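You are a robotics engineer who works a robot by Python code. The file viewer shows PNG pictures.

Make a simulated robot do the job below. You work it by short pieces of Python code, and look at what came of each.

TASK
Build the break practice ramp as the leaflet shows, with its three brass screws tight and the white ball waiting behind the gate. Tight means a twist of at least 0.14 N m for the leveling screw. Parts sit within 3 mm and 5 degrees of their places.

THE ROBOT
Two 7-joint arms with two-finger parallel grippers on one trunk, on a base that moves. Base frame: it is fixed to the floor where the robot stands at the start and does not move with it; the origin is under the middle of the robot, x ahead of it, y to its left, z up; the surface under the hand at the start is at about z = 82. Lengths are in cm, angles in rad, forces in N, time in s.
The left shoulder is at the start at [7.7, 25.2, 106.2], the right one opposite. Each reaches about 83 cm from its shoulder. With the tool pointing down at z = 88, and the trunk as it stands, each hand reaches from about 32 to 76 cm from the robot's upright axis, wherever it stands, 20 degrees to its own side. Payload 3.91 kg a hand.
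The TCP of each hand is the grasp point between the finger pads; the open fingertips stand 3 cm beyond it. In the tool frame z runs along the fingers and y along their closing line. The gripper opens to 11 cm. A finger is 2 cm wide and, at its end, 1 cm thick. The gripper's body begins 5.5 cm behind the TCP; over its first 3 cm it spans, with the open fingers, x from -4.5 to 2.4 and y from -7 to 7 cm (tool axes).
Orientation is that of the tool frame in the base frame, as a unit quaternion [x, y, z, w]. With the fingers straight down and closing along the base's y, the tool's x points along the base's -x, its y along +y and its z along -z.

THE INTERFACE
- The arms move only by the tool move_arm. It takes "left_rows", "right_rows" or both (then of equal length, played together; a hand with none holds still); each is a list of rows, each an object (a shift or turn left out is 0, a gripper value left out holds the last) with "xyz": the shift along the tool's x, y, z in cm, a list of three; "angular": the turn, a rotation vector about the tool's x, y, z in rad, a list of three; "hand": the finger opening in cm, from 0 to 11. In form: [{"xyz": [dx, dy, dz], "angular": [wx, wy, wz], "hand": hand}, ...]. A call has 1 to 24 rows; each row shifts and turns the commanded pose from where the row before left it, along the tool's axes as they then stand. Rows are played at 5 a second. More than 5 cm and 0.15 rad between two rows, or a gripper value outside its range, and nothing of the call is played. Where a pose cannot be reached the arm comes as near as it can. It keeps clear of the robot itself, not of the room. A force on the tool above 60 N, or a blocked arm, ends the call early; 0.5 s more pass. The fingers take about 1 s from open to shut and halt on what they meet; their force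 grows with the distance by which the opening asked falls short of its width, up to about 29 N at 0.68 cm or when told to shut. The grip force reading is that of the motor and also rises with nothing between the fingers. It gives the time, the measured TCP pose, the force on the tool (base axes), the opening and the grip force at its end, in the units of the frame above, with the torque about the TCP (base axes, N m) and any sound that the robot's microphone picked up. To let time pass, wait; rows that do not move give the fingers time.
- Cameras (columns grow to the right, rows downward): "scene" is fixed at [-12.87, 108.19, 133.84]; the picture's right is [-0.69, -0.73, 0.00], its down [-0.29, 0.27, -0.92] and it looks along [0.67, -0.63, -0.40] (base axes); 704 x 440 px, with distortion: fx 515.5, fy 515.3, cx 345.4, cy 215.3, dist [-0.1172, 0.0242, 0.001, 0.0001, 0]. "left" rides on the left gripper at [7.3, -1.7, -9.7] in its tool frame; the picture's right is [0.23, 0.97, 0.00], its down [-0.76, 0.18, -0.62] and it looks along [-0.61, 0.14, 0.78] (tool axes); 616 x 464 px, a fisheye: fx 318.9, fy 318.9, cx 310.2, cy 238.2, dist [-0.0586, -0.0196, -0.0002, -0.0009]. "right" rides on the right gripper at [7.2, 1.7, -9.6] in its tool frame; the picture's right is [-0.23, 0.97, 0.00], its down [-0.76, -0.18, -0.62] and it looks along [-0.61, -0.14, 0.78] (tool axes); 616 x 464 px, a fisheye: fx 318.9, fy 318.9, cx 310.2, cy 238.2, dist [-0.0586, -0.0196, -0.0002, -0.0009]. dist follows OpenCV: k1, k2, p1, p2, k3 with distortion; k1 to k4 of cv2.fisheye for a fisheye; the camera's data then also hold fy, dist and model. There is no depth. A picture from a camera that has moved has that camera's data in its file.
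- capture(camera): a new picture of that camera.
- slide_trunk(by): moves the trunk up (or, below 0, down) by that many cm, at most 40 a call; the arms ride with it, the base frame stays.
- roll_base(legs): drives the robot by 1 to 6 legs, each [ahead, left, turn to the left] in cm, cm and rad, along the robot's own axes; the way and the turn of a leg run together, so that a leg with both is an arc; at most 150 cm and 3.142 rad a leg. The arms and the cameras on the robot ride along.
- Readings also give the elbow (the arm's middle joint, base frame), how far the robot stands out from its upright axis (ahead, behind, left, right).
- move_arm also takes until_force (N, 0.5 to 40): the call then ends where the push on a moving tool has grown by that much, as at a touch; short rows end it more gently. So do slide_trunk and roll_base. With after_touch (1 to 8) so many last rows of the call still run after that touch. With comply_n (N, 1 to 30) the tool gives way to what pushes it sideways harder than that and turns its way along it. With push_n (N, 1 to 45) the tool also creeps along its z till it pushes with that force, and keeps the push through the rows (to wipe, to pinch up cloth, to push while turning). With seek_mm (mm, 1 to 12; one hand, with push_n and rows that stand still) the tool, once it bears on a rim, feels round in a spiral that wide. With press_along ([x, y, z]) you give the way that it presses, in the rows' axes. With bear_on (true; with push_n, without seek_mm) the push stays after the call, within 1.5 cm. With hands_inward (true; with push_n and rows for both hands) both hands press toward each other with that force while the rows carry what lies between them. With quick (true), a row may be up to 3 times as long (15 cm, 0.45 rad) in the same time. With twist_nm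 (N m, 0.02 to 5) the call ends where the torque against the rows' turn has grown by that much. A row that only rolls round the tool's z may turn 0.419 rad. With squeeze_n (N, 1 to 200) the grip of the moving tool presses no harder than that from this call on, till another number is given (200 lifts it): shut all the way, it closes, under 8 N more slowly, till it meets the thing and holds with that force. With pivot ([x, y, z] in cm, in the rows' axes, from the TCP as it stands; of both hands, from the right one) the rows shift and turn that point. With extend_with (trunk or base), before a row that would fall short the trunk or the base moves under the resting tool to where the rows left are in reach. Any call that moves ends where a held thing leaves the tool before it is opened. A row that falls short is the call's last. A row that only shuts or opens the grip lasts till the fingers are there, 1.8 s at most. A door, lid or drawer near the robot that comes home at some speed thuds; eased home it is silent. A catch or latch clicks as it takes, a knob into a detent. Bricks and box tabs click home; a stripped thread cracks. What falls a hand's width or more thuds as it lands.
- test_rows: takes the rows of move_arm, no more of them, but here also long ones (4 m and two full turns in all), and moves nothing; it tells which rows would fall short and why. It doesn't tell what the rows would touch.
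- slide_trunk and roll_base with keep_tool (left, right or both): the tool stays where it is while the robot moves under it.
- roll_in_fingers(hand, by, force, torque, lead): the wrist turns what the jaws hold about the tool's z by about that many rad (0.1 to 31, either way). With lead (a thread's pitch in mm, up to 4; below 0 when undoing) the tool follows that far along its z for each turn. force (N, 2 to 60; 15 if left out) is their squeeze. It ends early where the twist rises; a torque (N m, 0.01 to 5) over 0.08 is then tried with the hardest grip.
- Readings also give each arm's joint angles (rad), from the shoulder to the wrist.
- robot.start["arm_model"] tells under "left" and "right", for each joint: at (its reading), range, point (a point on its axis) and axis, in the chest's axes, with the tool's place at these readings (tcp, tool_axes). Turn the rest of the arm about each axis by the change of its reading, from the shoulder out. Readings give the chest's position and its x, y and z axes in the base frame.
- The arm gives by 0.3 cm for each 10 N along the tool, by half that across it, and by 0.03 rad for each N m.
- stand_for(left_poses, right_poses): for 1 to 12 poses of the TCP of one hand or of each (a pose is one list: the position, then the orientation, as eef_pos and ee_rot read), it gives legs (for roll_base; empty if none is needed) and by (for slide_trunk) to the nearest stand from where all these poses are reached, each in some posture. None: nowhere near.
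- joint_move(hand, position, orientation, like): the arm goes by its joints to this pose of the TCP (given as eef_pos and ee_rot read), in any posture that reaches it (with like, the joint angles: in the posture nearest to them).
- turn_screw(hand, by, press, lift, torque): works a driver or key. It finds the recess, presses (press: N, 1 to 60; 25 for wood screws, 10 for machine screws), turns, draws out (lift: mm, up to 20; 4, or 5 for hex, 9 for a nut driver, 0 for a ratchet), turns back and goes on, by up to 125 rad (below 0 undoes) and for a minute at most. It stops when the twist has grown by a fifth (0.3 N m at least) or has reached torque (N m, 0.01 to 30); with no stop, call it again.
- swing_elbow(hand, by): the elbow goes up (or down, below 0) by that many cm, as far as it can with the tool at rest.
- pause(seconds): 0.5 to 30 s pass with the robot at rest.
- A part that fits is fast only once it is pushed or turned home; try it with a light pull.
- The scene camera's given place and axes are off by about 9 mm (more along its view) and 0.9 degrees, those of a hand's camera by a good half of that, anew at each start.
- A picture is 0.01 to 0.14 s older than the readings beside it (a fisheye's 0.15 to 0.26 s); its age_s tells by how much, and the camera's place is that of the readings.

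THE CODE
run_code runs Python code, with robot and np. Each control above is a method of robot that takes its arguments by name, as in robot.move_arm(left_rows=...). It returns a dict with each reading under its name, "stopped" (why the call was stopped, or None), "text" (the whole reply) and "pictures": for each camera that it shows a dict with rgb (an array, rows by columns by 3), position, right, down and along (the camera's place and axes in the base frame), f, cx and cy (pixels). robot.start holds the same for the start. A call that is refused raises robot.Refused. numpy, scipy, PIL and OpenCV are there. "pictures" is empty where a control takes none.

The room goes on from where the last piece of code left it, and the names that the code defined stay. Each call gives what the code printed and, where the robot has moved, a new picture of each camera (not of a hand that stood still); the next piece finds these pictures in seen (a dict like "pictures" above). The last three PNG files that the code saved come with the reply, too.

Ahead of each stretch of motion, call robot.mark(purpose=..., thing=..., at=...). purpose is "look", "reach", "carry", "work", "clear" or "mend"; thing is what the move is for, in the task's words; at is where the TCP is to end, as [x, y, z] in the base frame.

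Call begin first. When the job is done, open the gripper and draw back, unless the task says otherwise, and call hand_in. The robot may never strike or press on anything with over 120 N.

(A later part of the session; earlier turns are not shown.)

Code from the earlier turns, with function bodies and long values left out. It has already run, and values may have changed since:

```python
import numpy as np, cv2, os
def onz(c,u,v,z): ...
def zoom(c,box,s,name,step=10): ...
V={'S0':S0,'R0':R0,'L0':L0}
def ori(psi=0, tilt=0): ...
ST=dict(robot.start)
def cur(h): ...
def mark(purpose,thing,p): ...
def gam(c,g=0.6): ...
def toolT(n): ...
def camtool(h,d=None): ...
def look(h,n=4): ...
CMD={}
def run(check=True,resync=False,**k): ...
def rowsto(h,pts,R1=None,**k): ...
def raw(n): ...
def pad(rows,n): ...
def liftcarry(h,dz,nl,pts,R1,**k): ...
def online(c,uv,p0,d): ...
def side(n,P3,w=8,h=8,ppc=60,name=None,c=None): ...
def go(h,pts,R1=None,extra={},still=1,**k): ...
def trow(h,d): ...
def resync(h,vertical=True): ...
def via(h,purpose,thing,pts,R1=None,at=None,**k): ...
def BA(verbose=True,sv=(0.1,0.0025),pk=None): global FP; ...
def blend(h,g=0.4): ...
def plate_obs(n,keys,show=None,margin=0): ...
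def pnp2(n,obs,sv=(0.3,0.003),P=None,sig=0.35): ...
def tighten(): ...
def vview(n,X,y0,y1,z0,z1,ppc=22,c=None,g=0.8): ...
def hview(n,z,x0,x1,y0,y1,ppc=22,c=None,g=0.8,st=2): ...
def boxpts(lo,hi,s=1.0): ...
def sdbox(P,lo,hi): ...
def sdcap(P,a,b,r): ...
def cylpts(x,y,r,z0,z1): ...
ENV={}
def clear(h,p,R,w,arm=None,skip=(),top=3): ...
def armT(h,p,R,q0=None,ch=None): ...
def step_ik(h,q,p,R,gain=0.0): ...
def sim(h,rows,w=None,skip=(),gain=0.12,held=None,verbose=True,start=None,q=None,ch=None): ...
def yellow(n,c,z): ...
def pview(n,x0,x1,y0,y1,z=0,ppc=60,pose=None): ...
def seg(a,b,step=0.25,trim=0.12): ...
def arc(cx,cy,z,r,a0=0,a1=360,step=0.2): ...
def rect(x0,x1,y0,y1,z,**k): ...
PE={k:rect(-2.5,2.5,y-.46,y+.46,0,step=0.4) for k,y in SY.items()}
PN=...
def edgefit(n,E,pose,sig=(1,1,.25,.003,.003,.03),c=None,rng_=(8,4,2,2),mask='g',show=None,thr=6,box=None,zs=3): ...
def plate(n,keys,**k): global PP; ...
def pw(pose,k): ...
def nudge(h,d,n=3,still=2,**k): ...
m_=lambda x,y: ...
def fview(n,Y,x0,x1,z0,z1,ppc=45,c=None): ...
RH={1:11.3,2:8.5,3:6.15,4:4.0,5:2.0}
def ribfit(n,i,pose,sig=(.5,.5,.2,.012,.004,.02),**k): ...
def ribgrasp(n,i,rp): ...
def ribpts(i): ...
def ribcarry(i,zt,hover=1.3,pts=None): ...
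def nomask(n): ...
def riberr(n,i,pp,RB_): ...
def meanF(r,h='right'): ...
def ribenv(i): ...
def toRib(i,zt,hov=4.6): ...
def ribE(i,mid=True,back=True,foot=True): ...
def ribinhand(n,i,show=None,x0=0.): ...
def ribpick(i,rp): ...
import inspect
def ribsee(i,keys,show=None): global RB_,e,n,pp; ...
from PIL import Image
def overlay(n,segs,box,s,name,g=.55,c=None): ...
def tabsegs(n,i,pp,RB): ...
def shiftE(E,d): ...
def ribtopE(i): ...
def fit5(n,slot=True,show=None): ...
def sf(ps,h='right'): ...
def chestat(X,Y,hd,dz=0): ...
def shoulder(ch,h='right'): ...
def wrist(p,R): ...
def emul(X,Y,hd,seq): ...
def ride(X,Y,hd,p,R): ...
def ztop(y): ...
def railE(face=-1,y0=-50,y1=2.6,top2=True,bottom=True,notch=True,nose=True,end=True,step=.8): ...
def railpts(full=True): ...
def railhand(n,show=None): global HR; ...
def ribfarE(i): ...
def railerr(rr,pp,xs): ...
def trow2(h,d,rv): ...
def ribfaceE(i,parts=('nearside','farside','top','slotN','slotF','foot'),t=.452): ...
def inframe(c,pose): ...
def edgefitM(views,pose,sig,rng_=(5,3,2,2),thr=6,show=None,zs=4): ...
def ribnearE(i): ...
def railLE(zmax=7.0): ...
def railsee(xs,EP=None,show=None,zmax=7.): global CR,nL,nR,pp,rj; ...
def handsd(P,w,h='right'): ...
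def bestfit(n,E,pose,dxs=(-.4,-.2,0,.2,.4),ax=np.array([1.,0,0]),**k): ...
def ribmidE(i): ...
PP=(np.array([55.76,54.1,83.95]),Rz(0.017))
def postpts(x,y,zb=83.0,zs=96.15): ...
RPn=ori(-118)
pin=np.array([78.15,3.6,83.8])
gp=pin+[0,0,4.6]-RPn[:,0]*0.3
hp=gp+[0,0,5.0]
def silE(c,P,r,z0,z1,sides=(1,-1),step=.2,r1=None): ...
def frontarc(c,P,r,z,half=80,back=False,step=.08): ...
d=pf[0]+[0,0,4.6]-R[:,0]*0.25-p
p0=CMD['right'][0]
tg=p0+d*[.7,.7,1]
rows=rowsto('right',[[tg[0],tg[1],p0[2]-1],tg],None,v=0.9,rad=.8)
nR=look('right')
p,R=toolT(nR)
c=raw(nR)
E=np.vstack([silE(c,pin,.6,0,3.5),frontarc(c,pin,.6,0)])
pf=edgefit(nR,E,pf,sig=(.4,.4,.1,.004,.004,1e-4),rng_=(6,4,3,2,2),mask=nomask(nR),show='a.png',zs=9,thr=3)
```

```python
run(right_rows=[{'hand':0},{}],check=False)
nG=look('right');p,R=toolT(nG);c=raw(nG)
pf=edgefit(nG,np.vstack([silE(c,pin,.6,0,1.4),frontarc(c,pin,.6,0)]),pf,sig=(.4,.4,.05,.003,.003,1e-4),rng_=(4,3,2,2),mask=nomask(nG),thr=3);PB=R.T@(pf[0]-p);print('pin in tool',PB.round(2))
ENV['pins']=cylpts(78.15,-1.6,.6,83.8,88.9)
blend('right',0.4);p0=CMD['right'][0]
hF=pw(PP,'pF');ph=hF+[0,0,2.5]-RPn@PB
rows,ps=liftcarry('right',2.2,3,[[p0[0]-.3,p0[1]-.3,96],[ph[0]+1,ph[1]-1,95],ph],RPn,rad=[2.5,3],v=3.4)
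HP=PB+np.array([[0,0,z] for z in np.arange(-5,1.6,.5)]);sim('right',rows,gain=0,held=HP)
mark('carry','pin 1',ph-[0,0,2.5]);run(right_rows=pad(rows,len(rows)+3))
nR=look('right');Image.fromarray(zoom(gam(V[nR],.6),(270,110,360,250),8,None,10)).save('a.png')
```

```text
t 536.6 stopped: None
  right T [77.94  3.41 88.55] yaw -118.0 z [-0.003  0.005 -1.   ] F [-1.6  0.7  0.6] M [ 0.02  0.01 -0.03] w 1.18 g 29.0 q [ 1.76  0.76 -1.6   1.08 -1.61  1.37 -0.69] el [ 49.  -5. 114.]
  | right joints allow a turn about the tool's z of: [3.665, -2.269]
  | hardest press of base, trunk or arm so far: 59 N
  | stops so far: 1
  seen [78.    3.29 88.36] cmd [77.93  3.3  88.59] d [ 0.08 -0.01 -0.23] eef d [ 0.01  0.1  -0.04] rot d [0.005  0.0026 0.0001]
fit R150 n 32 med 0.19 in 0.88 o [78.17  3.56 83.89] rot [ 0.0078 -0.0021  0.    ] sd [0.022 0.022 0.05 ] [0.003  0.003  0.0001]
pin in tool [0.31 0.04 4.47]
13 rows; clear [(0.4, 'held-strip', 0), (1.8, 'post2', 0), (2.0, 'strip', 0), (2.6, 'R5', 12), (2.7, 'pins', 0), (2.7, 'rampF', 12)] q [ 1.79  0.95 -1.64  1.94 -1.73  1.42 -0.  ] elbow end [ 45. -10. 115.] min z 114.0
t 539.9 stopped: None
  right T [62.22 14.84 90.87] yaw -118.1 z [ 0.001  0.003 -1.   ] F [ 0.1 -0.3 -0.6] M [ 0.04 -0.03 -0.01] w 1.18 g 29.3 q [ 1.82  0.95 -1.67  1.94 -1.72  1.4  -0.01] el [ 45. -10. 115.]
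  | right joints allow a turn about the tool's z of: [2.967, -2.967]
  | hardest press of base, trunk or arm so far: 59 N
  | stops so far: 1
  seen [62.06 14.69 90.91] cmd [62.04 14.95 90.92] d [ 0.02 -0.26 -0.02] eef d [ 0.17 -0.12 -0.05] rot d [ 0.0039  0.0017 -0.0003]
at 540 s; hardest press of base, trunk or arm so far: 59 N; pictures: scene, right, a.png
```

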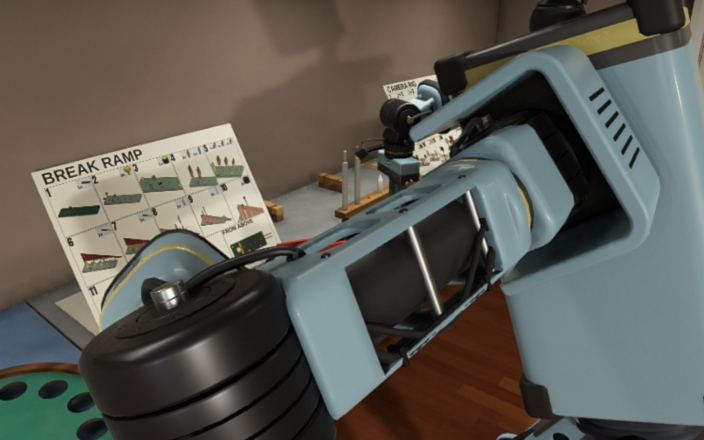

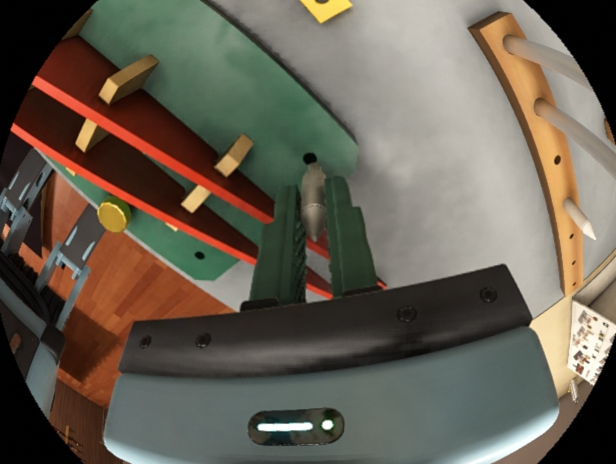

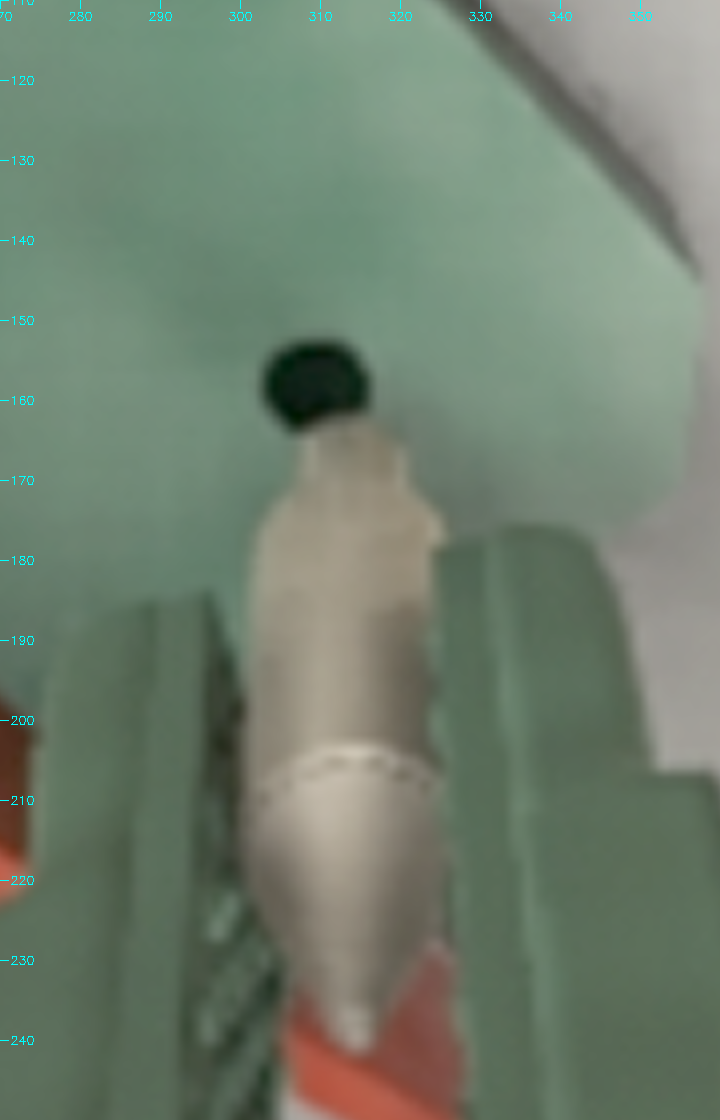

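```python
print(nR, cur('right')[0], ST['time'])
ct=camtool('right')
def pegfit(n,L=1.4,rp=.36,show=None):
    # pin in the tool frame, z of the pin along -z of the tool
    p,R=toolT(n);c=raw(n);P=p+R@PB;Rv=R@RPn.T
    E=np.vstack([silE(c,P,.6,0.1,1.0,sides=(-1,)),frontarc(c,P,rp,-L,half=75,step=.05),silE(c,P,rp,-L,-L+.6,step=.1)])
    o=edgefit(n,E,(P,Rv),sig=(.2,.2,.02,.002,.002,1e-4),rng_=(3,2,2),mask=nomask(n),thr=3,show=show,zs=12);return R.T@(o[0]-p)
for L in(1.2,1.4,1.6):print(L,pegfit(nR,L,show='a.png' if L==1.4 else None).round(2))
def holefit(n,key,a0=0,a1=360,show=None,extra=None):
    x,y,_=PN[key];E=[arc(x,y,0,.385,a0,a1,.05)]+([] if extra is None else extra)
    return edgefit(n,np.vstack(E),PP,sig=(.5,.5,.15,.003,.003,.004),rng_=(6,3,2,2),mask=nomask(n),show=show,zs=4)
EXF=[seg([8.5,-26,0],[8.5,-39.5,0],.6),PE['pN'],seg([-6.5,-41.5,0],[-5,-41.5,0],.4),ribfarE(5)[:0]]
pp=holefit(nR,'pF',-40,160,show='b.png',extra=EXF)
p,R=toolT(nR);e=pw(pp,'pF')-(p+R@(PB+[0,0,1.4]));print('hole - peg',e.round(2))
```

```text
R151 [62.21641198 14.8367982  90.87      ] 539.9
fit R151 n 32 med 0.52 in 0.66 o [62.26 15.03 86.43] rot [ 0.0038  0.0016 -0.0003] sd [0.02  0.018 0.02 ] [0.002  0.002  0.0001]
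1.2 [0.38 0.03 4.47]
fit R151 n 32 med 0.35 in 0.56 o [62.22 14.96 86.43] rot [ 0.0038  0.0016 -0.0003] sd [0.021 0.018 0.02 ] [0.002  0.002  0.0001]
1.4 [0.3  0.04 4.47]
fit R151 n 34 med 0.38 in 0.59 o [62.16 14.89 86.43] rot [ 0.0038  0.0016 -0.0003] sd [0.02  0.017 0.02 ] [0.002  0.002  0.0001]
1.6 [0.21 0.02 4.47]
fit R151 n 68 med 0.13 in 1.00 o [55.61 54.12 83.99] rot [-0.0003  0.0001  0.0186] sd [0.055 0.019 0.097] [0.0024 0.0029 0.0016]
hole - peg [-0.09  0.26 -1.04]
at 540 s; hardest press of base, trunk or arm so far: 59 N; pictures: a.png, b.png
```

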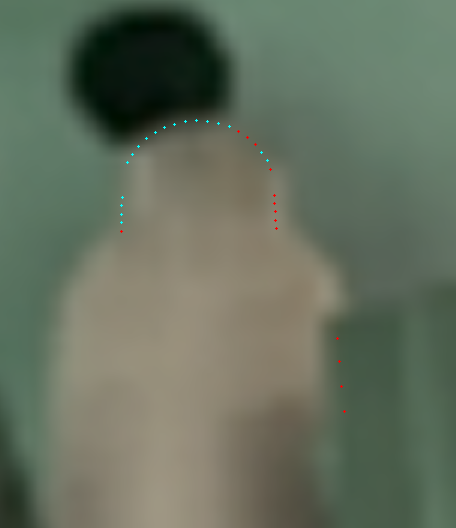

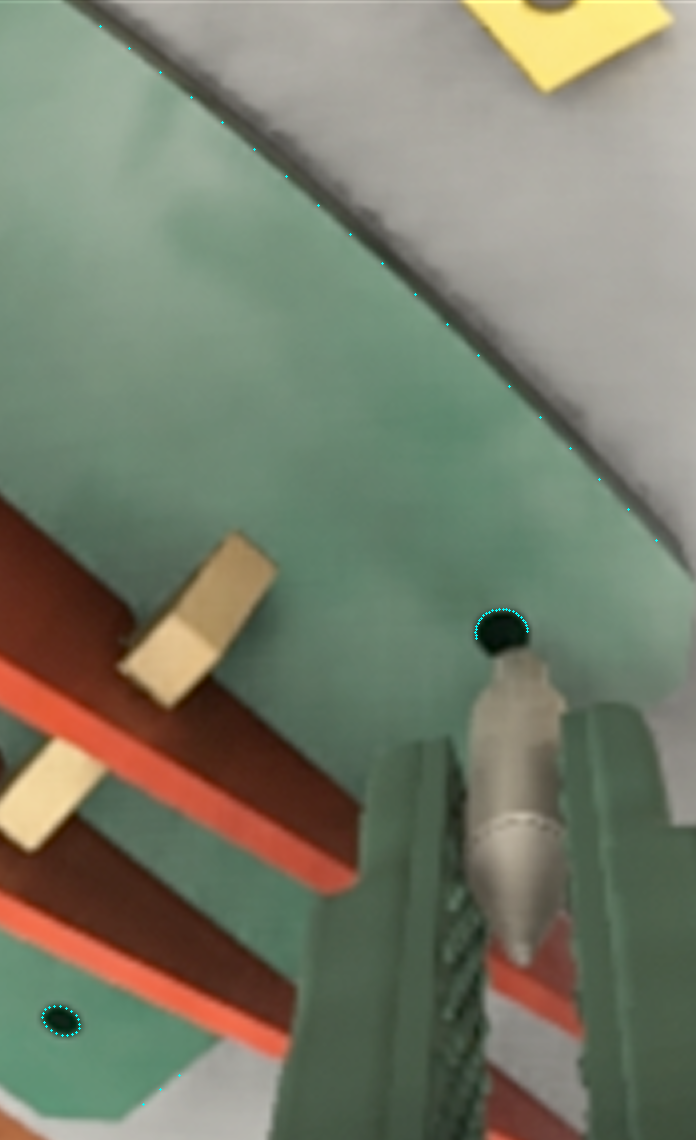

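```python
def pinsee(key,extra,a0=0,a1=130,show=None):
    global nR,pp,e
    nR=look('right');pp=holefit(nR,key,a0,a1,extra=extra,show=show)
    p,R=toolT(nR);e=pw(pp,key)-(p+R@(PB+[0,0,1.4]));print('hole - peg',e.round(2))
    Image.fromarray(zoom(gam(V[nR],.6),(285,140,345,210),9,None,10)).save('a.png');return e
nudge('right',[-0.07,0.2,-0.8]);pinsee('pF',EXF,20,110,show='b.png')
```

```text
t 541.0 stopped: None
  right T [62.   15.08 90.21] yaw -118.1 z [ 0.001  0.003 -1.   ] F [-0.2 -0.7 -1. ] M [ 0.02 -0.02  0.  ] w 1.18 g 28.7 q [ 1.8   0.94 -1.68  1.94 -1.73  1.4   0.  ] el [ 45. -10. 115.]
  | right joints allow a turn about the tool's z of: [2.967, -2.967]
  | hardest press of base, trunk or arm so far: 59 N
  | stops so far: 1
  seen [62.03 15.   90.15] cmd [61.97 15.15 90.12] d [ 0.05 -0.15  0.02] eef d [ 0.03 -0.07  0.09] rot d [ 0.0018  0.0016 -0.0004]
fit R152 n 54 med 0.11 in 1.00 o [55.69 54.1  83.95] rot [0.0001 0.0004 0.0192] sd [0.054 0.021 0.096] [0.0024 0.0028 0.0016]
hole - peg [ 0.04 -0.04 -0.33]
at 541 s; hardest press of base, trunk or arm so far: 59 N; pictures: scene, right, b.png, a.png
```

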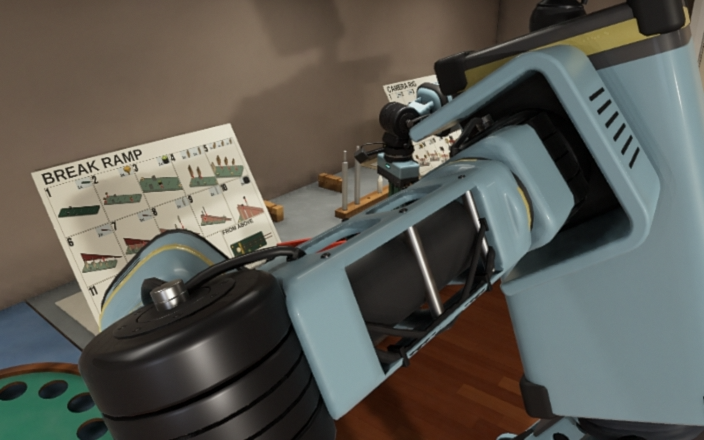

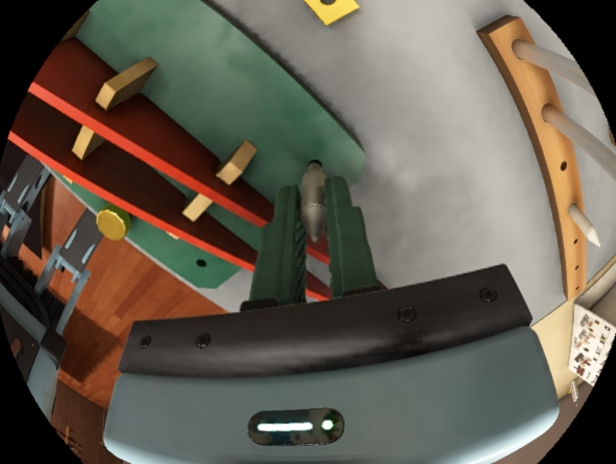

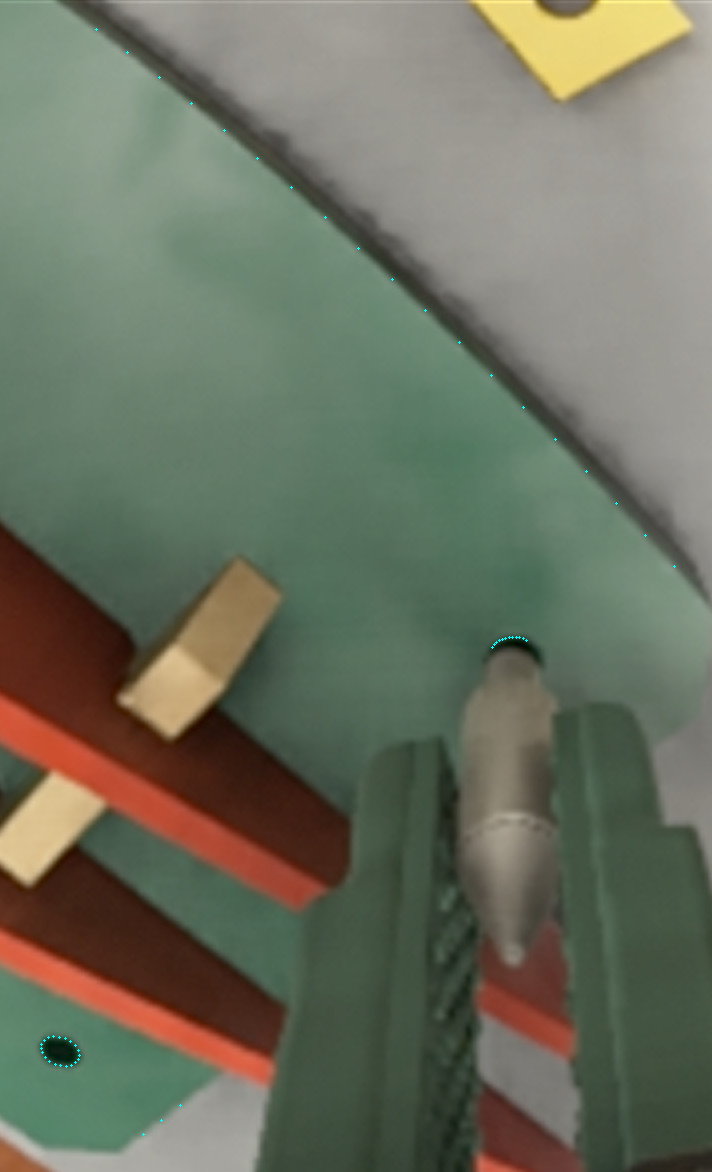

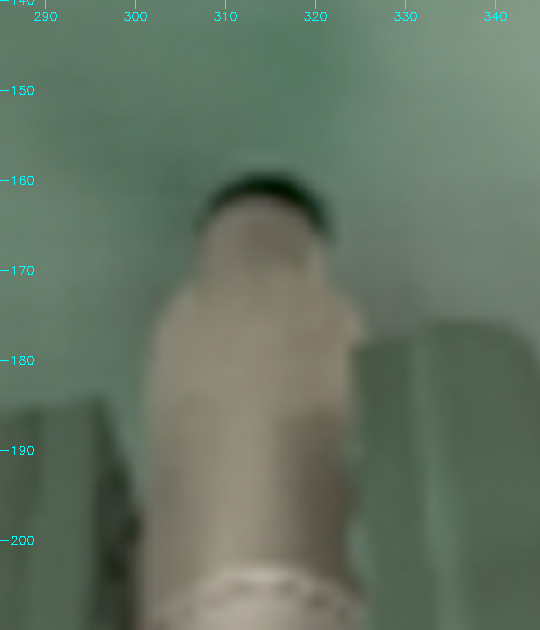

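```python
rows=[trow('right',[0.015,-0.015,-0.15])]+[trow('right',[0,0,-0.16])]*14
r=run(right_rows=rows,until_force=8,check=False)
nR=look('right');EP2=np.vstack([seg([8.5,-27,0],[8.5,-39.5,0],.6),PE['pN'],seg([-6.5,-41.5,0],[-5,-41.5,0],.4),seg([3,-35.05,0],[4.2,-35.05,0],.15),seg([4.2,-35.05,0],[4.2,-35.95,0],.15)])
pp=edgefit(nR,EP2,pp,sig=(.4,.4,.15,.003,.003,.003),rng_=(5,3,2,2),mask=nomask(nR))
p,R=toolT(nR);e=pw(pp,'pF')-(p+R@(PB+[0,0,1.4]));print('hole - peg',e.round(2))
Image.fromarray(zoom(gam(V[nR],.6),(285,140,345,250),9,None,10)).save('a.png')
```

```text
t 544.0 stopped: stopped in row 13 (right hand): the force on the tool changed by as much as was asked; the commanded pose now lies on the row's line, as far along as the tool got
  right T [62.13 15.17 88.91] yaw -118.0 z [ 0.006  0.001 -1.   ] F [0.2 0.2 0.7] M [-0.02  0.    0.02] w 1.18 g 29.1 q [ 1.77  0.94 -1.68  1.92 -1.76  1.37  0.01] el [ 45. -10. 114.]
  | right joints allow a turn about the tool's z of: [2.967, -2.967]
  | hardest press of base, trunk or arm so far: 59 N
  | stops so far: 1
  | stopped in row 13 (right hand): the force on the tool changed by as much as was asked; the commanded pose now lies on the row's line, as far along as the tool got
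  seen [62.1 15.1 88.8] cmd [61.99 15.14 87.73] d [ 0.12 -0.04  1.07] eef d [0.14 0.04 1.18] rot d [-0.0004 -0.0057 -0.0009]
fit R153 n 56 med 0.12 in 0.86 o [55.71 54.09 83.99] rot [-0.0002  0.0003  0.0187] sd [0.058 0.02  0.095] [0.0023 0.0029 0.0017]
hole - peg [-0.08 -0.14  1.06]
at 544 s; hardest press of base, trunk or arm so far: 59 N; pictures: scene, right, a.png
```

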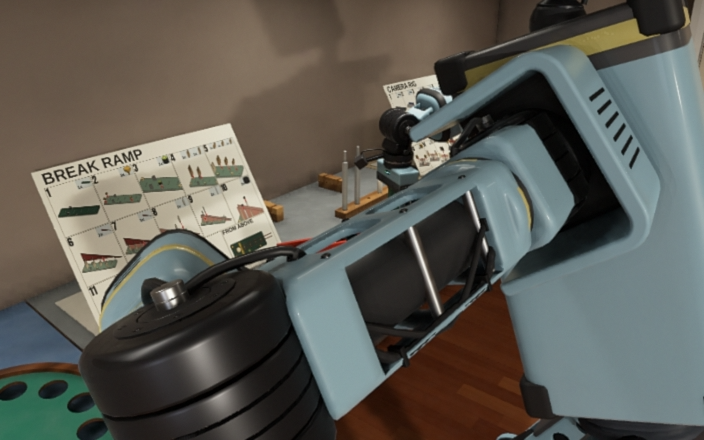

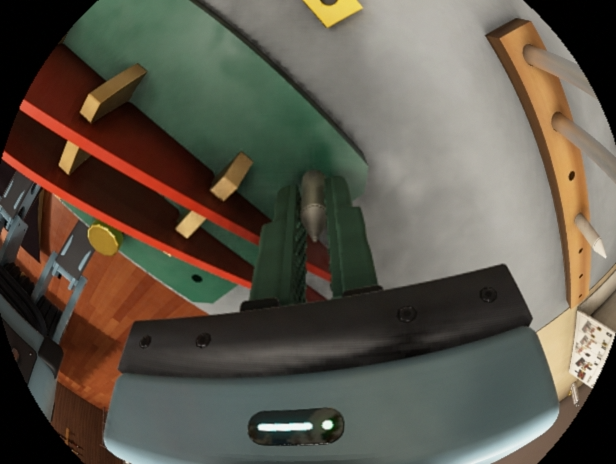

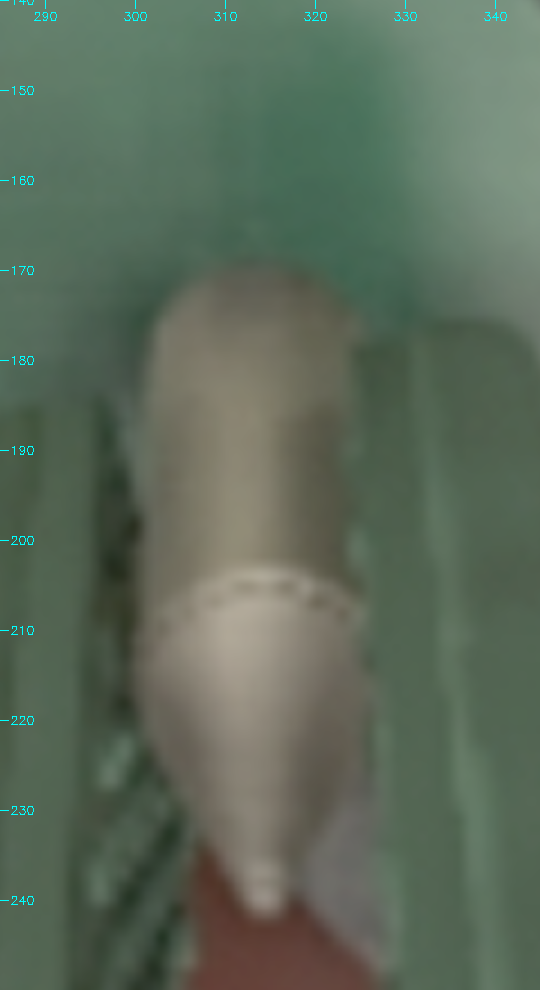

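```python
mark('work','pin 1',CMD['right'][0]-[0,0,0.3])
r=run(right_rows=[trow('right',[0,0,-0.15])]*6+[{},{}],until_force=22,check=False)
nR=look('right')
pp=edgefit(nR,EP2,pp,sig=(.4,.4,.15,.003,.003,.003),rng_=(5,3,2,2),mask=nomask(nR))
p,R=toolT(nR);e=pw(pp,'pF')-(p+R@(PB+[0,0,1.4]));print('hole - peg',e.round(2))
Image.fromarray(np.hstack([zoom(gam(V[k],.6),(285,140,345,250),8,None,10) for k in('R150','R153',nR)])).save('a.png')
```

```text
t 545.8 stopped: None
  right T [62.12 15.2  88.89] yaw -118.2 z [ 0.008 -0.003 -1.   ] F [-1.  -1.4 17.7] M [-0.09  0.04  0.02] w 1.18 g 29.1 q [ 1.77  0.93 -1.68  1.92 -1.77  1.37  0.01] el [ 46. -10. 114.]
  | right joints allow a turn about the tool's z of: [2.967, -2.967]
  | hardest press of base, trunk or arm so far: 59 N
  | stops so far: 1
  seen [62.03 15.09 88.78] cmd [62.11 15.14 87.96] d [-0.08 -0.05  0.82] eef d [0.   0.06 0.93] rot d [-0.0037 -0.0066 -0.0023]
fit R154 n 56 med 0.09 in 0.88 o [55.66 54.08 84.01] rot [-0.0003 -0.      0.0183] sd [0.057 0.019 0.095] [0.0023 0.0029 0.0017]
hole - peg [-0.08 -0.13  1.11]
at 546 s; hardest press of base, trunk or arm so far: 59 N; pictures: scene, a.png
```

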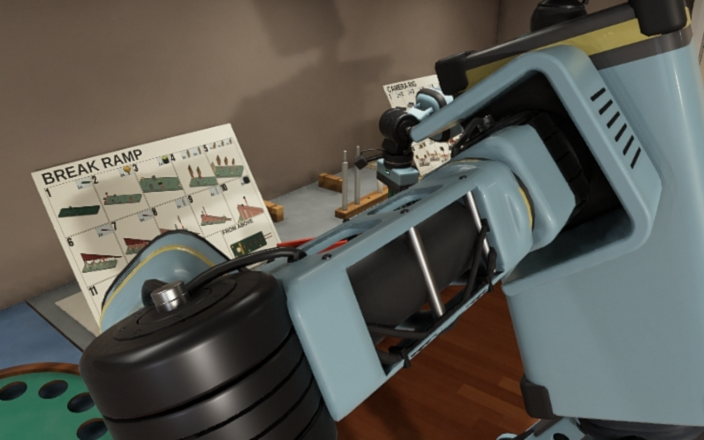

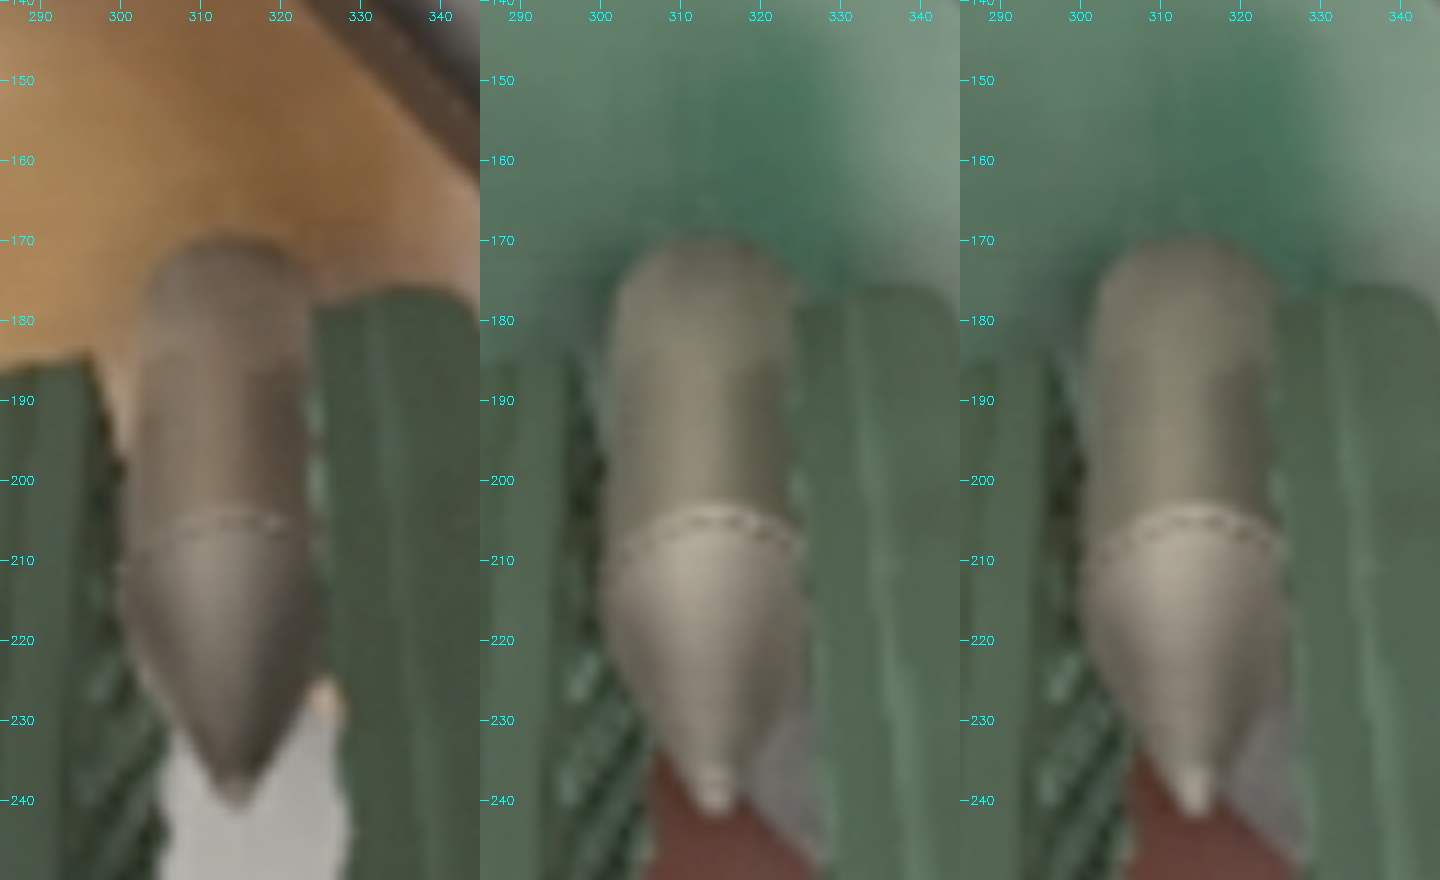

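```python
z0=cur('right')[0][2]
r=run(right_rows=[trow('right',[0,0,0.4]),trow('right',[0,0,0.4]),trow('right',[0,0,0.2]),trow('right',[0,0,0.12]),{},{}],check=False)
nR=look('right')
pp=edgefit(nR,EP2,pp,sig=(.4,.4,.15,.003,.003,.003),rng_=(5,3,2,2),mask=nomask(nR))
p,R=toolT(nR);e=pw(pp,'pF')-(p+R@(PB+[0,0,1.4]));print('hole - peg',e.round(2),'dz',cur('right')[0][2]-z0)
Image.fromarray(np.hstack([zoom(gam(V[k],.6),(285,140,345,250),8,None,10) for k in('R154',nR)])).save('a.png')
```

```text
t 547.1 stopped: None
  right T [61.97 15.43 89.  ] yaw -118.2 z [ 0.009 -0.004 -1.   ] F [ 4.3 -0.8 -2. ] M [-0.04 -0.22  0.  ] w 1.18 g 28.9 q [ 1.78  0.94 -1.68  1.93 -1.77  1.38  0.02] el [ 45. -10. 115.]
  | right joints allow a turn about the tool's z of: [2.967, -2.967]
  | hardest press of base, trunk or arm so far: 59 N
  | stops so far: 1
  seen [62.14 15.12 89.04] cmd [62.11 15.14 89.08] d [ 0.02 -0.02 -0.04] eef d [-0.14  0.29 -0.08] rot d [-0.0049 -0.0101 -0.0024]
fit R155 n 56 med 0.08 in 0.88 o [55.8  54.1  83.99] rot [ 0.0001 -0.0003  0.0181] sd [0.057 0.018 0.095] [0.0023 0.0029 0.0017]
hole - peg [-0.07 -0.13  0.82] dz 0.10999999999999943
at 547 s; hardest press of base, trunk or arm so far: 59 N; pictures: scene, a.png
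```

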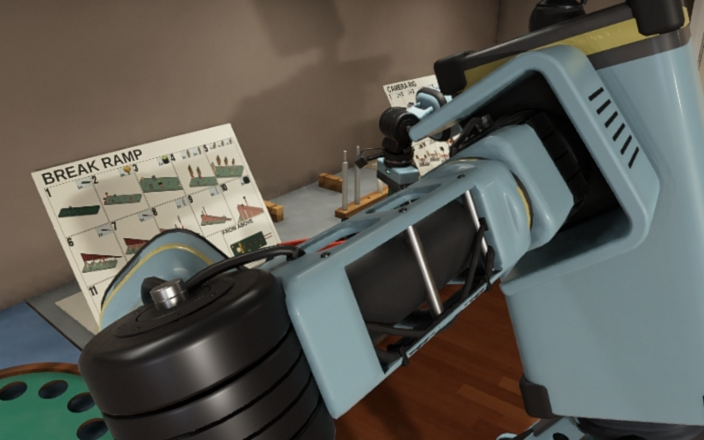

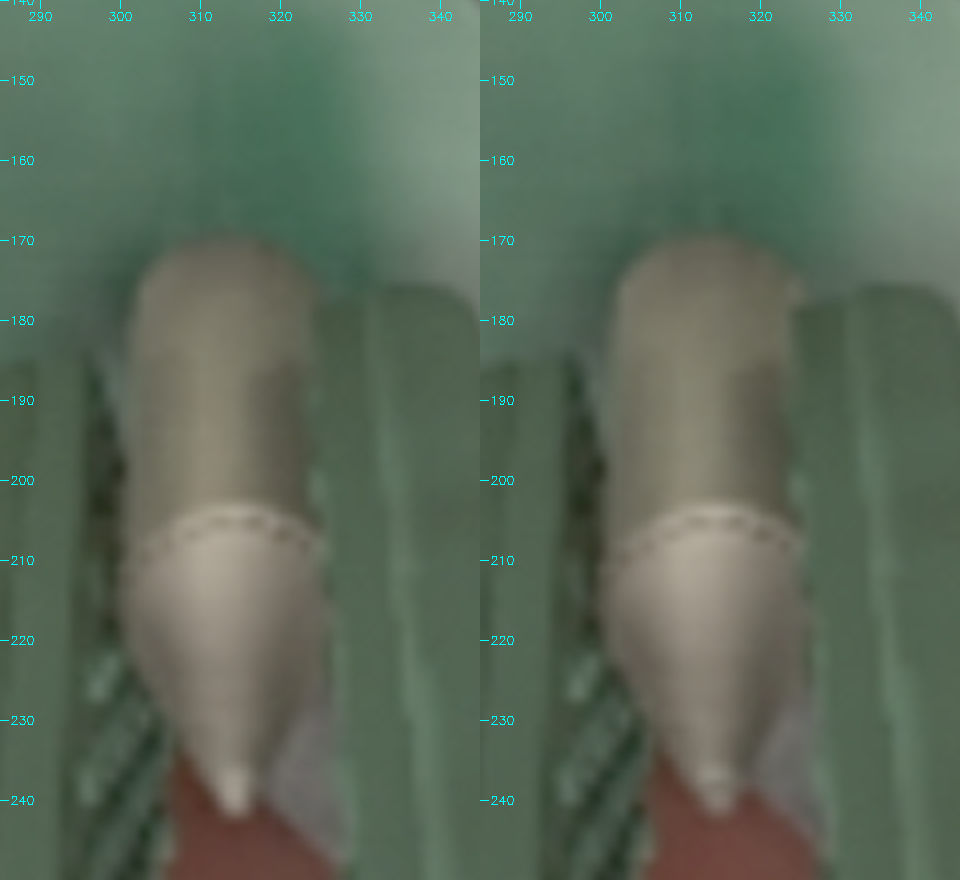

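```python
r=run(right_rows=[trow('right',[0.03,0,-0.15])]+[trow('right',[0,0,-0.15])]*6,until_force=14,check=False)
nR=look('right');pp=edgefit(nR,EP2,pp,sig=(.4,.4,.15,.003,.003,.003),rng_=(5,3,2,2),mask=nomask(nR))
p,R=toolT(nR);e=pw(pp,'pF')-(p+R@(PB+[0,0,1.4]));print('hole - peg',e.round(2))
if e[2]>0.95:
    mark('clear','pin 1',CMD['right'][0]+[0,0,6])
    run(right_rows=[{'hand':2.4}],check=False)
    hF=pw(PP,'pF');ENV['pinF']=cylpts(hF[0],hF[1],.6,84,89.2)
    resync('right',True);p0=CMD['right'][0]
    pin=np.array([78.1,-1.6,83.6]);gp=pin+[0,0,4.8]-RPn[:,0]*0.2;hp=gp+[0,0,5.0]
    rows=rowsto('right',[[p0[0],p0[1],95.5],[73,-2,96],hp],RPn,rad=[2,4],v=3.6,w=2.6)
    sim('right',rows,gain=0)
```

```text
t 549.1 stopped: stopped in row 7 (right hand): the force on the tool changed by as much as was asked; the commanded pose now lies on the row's line, as far along as the tool got
  right T [62.07 15.26 88.87] yaw -118.1 z [ 0.004 -0.003 -1.   ] F [ 0.4  0.6 -0.8] M [ 0.01 -0.06  0.01] w 1.18 g 29.0 q [ 1.77  0.93 -1.67  1.92 -1.76  1.38  0.  ] el [ 46. -10. 114.]
  | right joints allow a turn about the tool's z of: [2.967, -2.967]
  | hardest press of base, trunk or arm so far: 59 N
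  | stops so far: 1
  | stopped in row 7 (right hand): the force on the tool changed by as much as was asked; the commanded pose now lies on the row's line, as far along as the tool got
  seen [62.   15.16 88.74] cmd [62.14 15.14 88.03] d [-0.14  0.02  0.71] eef d [-0.08  0.13  0.84] rot d [-0.0022 -0.0022 -0.0019]
fit R156 n 56 med 0.11 in 0.86 o [55.63 54.15 83.96] rot [ 0.0009 -0.0009  0.017 ] sd [0.058 0.02  0.095] [0.0023 0.0029 0.0017]
hole - peg [-0.1  -0.15  1.07]
t 549.7 stopped: None
  right T [61.94 15.4  88.82] yaw -118.1 z [ 0.004 -0.003 -1.   ] F [ 0.3 -0.   0.4] M [-0.02 -0.01  0.  ] w 2.37 g 0.0 q [ 1.77  0.94 -1.67  1.93 -1.76  1.38  0.01] el [ 45. -10. 114.]
  | right joints allow a turn about the tool's z of: [2.967, -2.967]
  | hardest press of base, trunk or arm so far: 59 N
  | stops so far: 1
  seen [61.91 15.24 88.85] cmd [62.04 15.21 88.81] d [-0.13  0.03  0.05] eef d [-0.1   0.19  0.01] rot d [-0.0018 -0.0014 -0.002 ]
11 rows; clear [(0.4, 'pinF', 0), (1.2, 'R5', 0), (1.5, 'rampF', 0), (1.6, 'pins', 10), (4.9, 'rampN', 0), (5.5, 'post2', 5)] q [ 1.85  0.83 -1.6   1.04 -1.58  1.45 -0.8 ] elbow end [ 48.  -7. 116.] min z 115.0
at 550 s; hardest press of base, trunk or arm so far: 59 N; pictures: scene, right
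```

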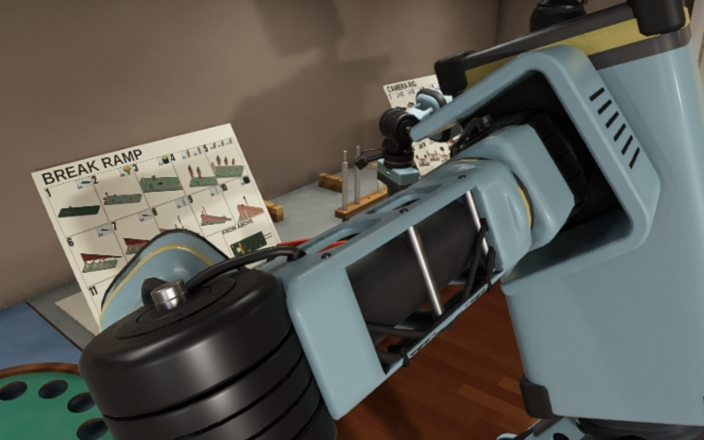

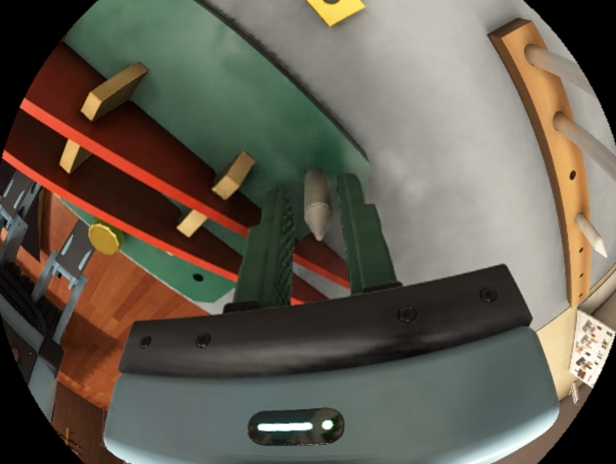

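```python
mark('reach','pin 2',gp);run(right_rows=pad(rows,len(rows)+3))
nR=look('right');c=raw(nR)
E=np.vstack([silE(c,pin,.6,0,3.7),frontarc(c,pin,.6,0),silE(c,pin,.6,3.9,5.2,r1=.1)])
pf=edgefit(nR,E,(pin,np.eye(3)),sig=(.6,.6,.05,.005,.005,1e-4),rng_=(8,5,3,2,2),mask=nomask(nR),show='a.png',zs=9,thr=3)
p,R=toolT(nR);print('pin in tool',(R.T@(pf[0]-p)).round(2))
Image.fromarray(side(nR,hF+[0,0,2],w=6,h=9,ppc=70,c=raw(nR))).save('b.png')
```

```text
t 552.6 stopped: None
  right T [78.11 -1.7  93.21] yaw -118.1 z [ 0.004 -0.003 -1.   ] F [0.3 0.3 0.2] M [ 0.01 -0.   -0.01] w 2.59 g 0.1 q [ 1.82  0.83 -1.56  1.04 -1.6   1.46 -0.8 ] el [ 48.  -7. 116.]
  | right joints allow a turn about the tool's z of: [3.665, -2.094]
  | hardest press of base, trunk or arm so far: 59 N
  | stops so far: 1
  seen [77.94 -1.89 93.25] cmd [78.01 -1.78 93.4 ] d [-0.06 -0.12 -0.15] eef d [ 0.1   0.07 -0.19] rot d [-0.0019 -0.0007 -0.002 ]
fit R157 n 68 med 0.24 in 0.81 o [78.01 -1.69 83.62] rot [ 0.0011 -0.0016  0.    ] sd [0.018 0.021 0.049] [0.0041 0.0046 0.0001]
pin in tool [ 0.22 -0.05  9.63]
at 553 s; hardest press of base, trunk or arm so far: 59 N; pictures: scene, right, a.png, b.png
```

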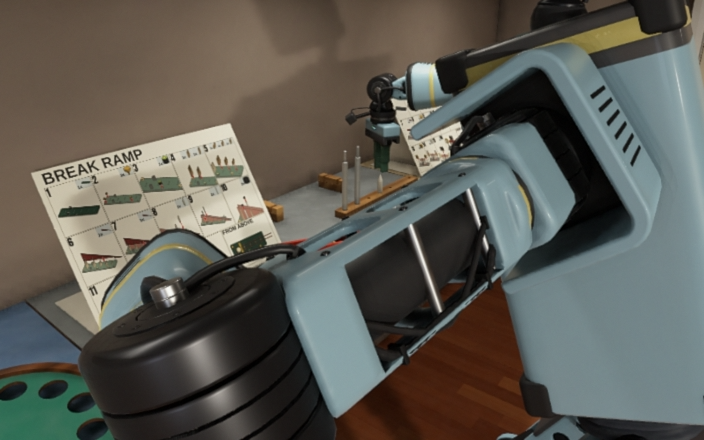

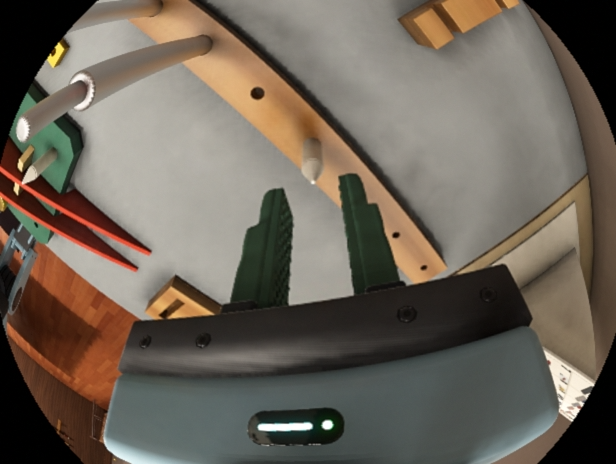

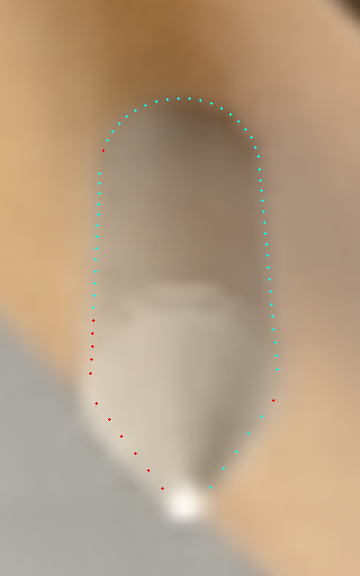

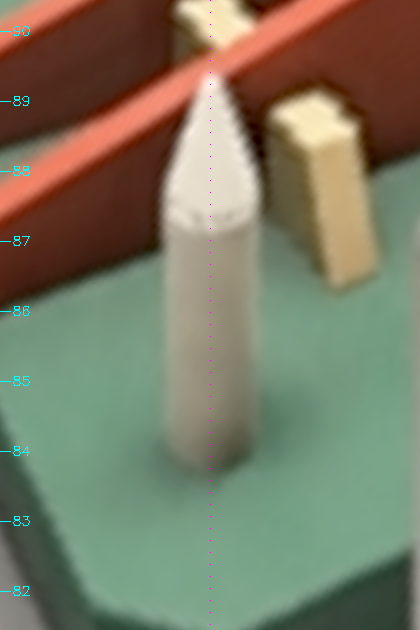

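```python
d=pf[0]+[0,0,4.8]-R[:,0]*0.2-p;p0=CMD['right'][0];tg=p0+d*[.7,.7,1]
rows=rowsto('right',[[tg[0],tg[1],p0[2]-1],tg],None,v=1.6,rad=.8)
r=run(right_rows=rows+[{},{}],check=False)
nR=look('right');p,R=toolT(nR);c=raw(nR)
pf=edgefit(nR,np.vstack([silE(c,pin,.6,0,3.5),frontarc(c,pin,.6,0)]),pf,sig=(.4,.4,.05,.004,.004,1e-4),rng_=(6,4,3,2,2),mask=nomask(nR),thr=3);PB=R.T@(pf[0]-p);print('pin in tool',PB.round(2))
if abs(PB[0]-.2)<.35 and abs(PB[1])<.25:
    run(right_rows=[{'hand':0},{}],check=False)
    nG=look('right');p,R=toolT(nG);c=raw(nG)
    pf=edgefit(nG,np.vstack([silE(c,pin,.6,0,1.4),frontarc(c,pin,.6,0)]),pf,sig=(.4,.4,.05,.003,.003,1e-4),rng_=(4,3,2,2),mask=nomask(nG),thr=3);PB=R.T@(pf[0]-p);print('pin in tool',PB.round(2))
    ENV.pop('pins');blend('right',0.4);p0=CMD['right'][0]
    hN=pw(PP,'pN');ph=hN+[0,0,2.3]-RPn@PB
    rows,ps=liftcarry('right',2.2,3,[[p0[0]-1,p0[1],94.5],[56,7,94.5],[ph[0],ph[1]-.5,93.5],ph],RPn,rad=[2.5,5,1.5],v=3.8)
    HP=PB+np.array([[0,0,z] for z in np.arange(-5,1.6,.5)]);sim('right',rows,gain=0,held=HP);print(robot.test_rows(right_rows=rows)['text'])
```

```text
t 553.9 stopped: None
  right T [78.1  -1.79 88.36] yaw -118.1 z [ 0.004 -0.003 -1.   ] F [-0.3 -0.4  0. ] M [-0.02 -0.03  0.01] w 2.59 g 0.0 q [ 1.74  0.8  -1.57  0.98 -1.61  1.37 -0.83] el [ 48.  -7. 114.]
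  | right joints allow a turn about the tool's z of: [3.84, -2.094]
  | hardest press of base, trunk or arm so far: 59 N
  | stops so far: 1
  seen [78.14 -1.94 88.2 ] cmd [77.99 -1.76 88.57] d [ 0.15 -0.18 -0.37] eef d [ 0.11 -0.03 -0.21] rot d [-0.002  -0.0009 -0.0011]
fit R158 n 54 med 0.19 in 0.85 o [78.16 -1.77 83.61] rot [ 0.0017 -0.001  -0.    ] sd [0.019 0.024 0.049] [0.0038 0.0037 0.0001]
pin in tool [ 0.17 -0.06  4.59]
t 554.9 stopped: None
  right T [78.1  -1.79 88.35] yaw -118.1 z [ 0.004 -0.003 -1.   ] F [-0.2  1.6  0.5] M [ 0.03 -0.02 -0.01] w 1.16 g 28.9 q [ 1.74  0.8  -1.57  0.98 -1.61  1.37 -0.82] el [ 48.  -7. 114.]
  | right joints allow a turn about the tool's z of: [3.84, -2.094]
  | hardest press of base, trunk or arm so far: 59 N
  | stops so far: 1
  seen [78.14 -1.94 88.2 ] cmd [77.99 -1.76 88.57] d [ 0.15 -0.18 -0.37] eef d [ 0.11 -0.03 -0.22] rot d [-0.0021 -0.001  -0.0012]
fit R159 n 32 med 0.33 in 0.75 o [78.2  -1.8  83.62] rot [ 0.0018 -0.0009 -0.    ] sd [0.021 0.026 0.05 ] [0.003  0.003  0.0001]
pin in tool [ 0.16 -0.02  4.58]
16 rows; clear [(0.1, 'held-strip', 1), (1.8, 'strip', 0), (2.8, 'rampN', 15), (3.2, 'R5', 15), (3.2, 'held-rampN', 12), (3.5, 'held-R5', 15)] q [ 1.72  1.12 -1.65  2.35 -1.84  1.44  0.25] elbow end [ 40. -14. 115.] min z 114.0
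every row is in reach
at 555 s; hardest press of base, trunk or arm so far: 59 N; pictures: scene, right
```

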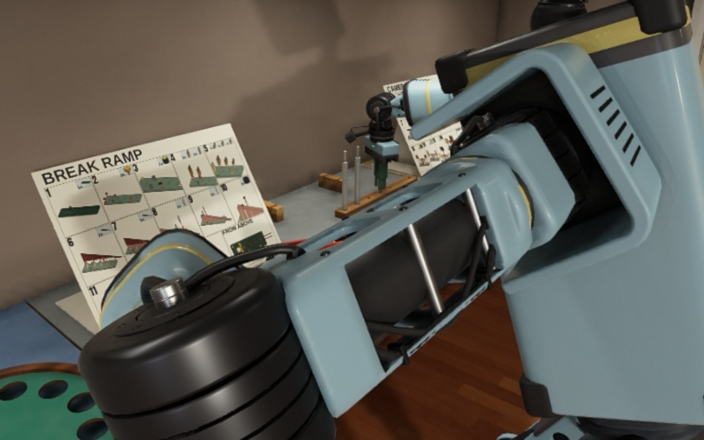

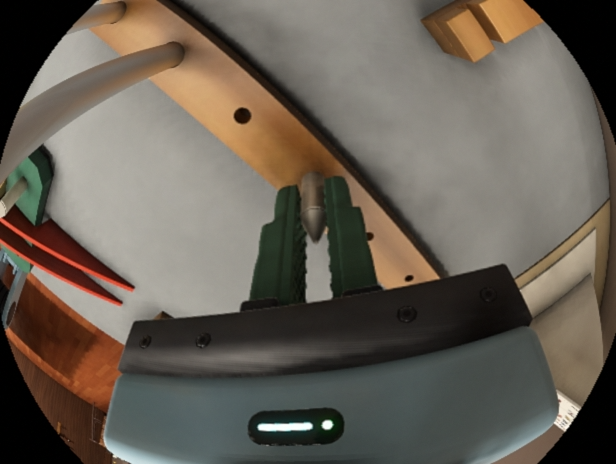

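```python
mark('carry','pin 2',ph-[0,0,2.3]);run(right_rows=pad(rows,len(rows)+3))
nR=look('right');print(pegfit(nR,1.4,show='c.png').round(2))
NRT=shiftE(np.vstack([seg([s*.3,-26,ztop(-26)],[s*.3,-36,ztop(-36)],.7) for s in(1,-1)]),[-1.8,0,0])
EXN=[seg([-8.5,-25,0],[-8.5,-38,0],.6),NRT,shiftE(np.vstack([seg([-4.2,.452,0],[-2.6,.452,0],.2),seg([-3.38,-.452,RH[4]],[-3.38,.452,RH[4]],.15)]),[0,-27.5,0]),shiftE(seg([-4.2,.452,0],[-2.6,.452,0],.2),[0,-35.5,0])]
pp=holefit(nR,'pN',-30,150,show='b.png',extra=EXN)
p,R=toolT(nR);e=pw(pp,'pN')-(p+R@(PB+[0,0,1.4]));print('hole - peg',e.round(2))
```

```text
t 558.8 stopped: None
  right T [50.52 15.07 91.04] yaw -118.2 z [-0.003  0.001 -1.   ] F [-0.3  0.1 -0.1] M [ 0.02 -0.01  0.01] w 1.16 g 29.0 q [ 1.77  1.12 -1.69  2.36 -1.83  1.43  0.26] el [ 41. -14. 115.]
  | right joints allow a turn about the tool's z of: [2.793, -3.316]
  | hardest press of base, trunk or arm so far: 59 N
  | stops so far: 1
  seen [50.64 14.86 91.03] cmd [50.56 14.86 90.83] d [0.07 0.   0.2 ] eef d [-0.04  0.21  0.21] rot d [ 0.0033 -0.0002 -0.0018]
fit R160 n 32 med 0.19 in 0.88 o [50.67 15.03 86.45] rot [ 0.0032 -0.0003 -0.0018] sd [0.016 0.017 0.02 ] [0.002  0.002  0.0001]
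[ 0.16 -0.05  4.58]
fit R160 n 78 med 0.14 in 0.95 o [55.58 54.1  83.91] rot [ 0.0005 -0.0022  0.0217] sd [0.063 0.02  0.094] [0.0024 0.0026 0.0018]
hole - peg [-0.07 -0.04 -1.17]
at 559 s; hardest press of base, trunk or arm so far: 59 N; pictures: scene, right, c.png, b.png
```

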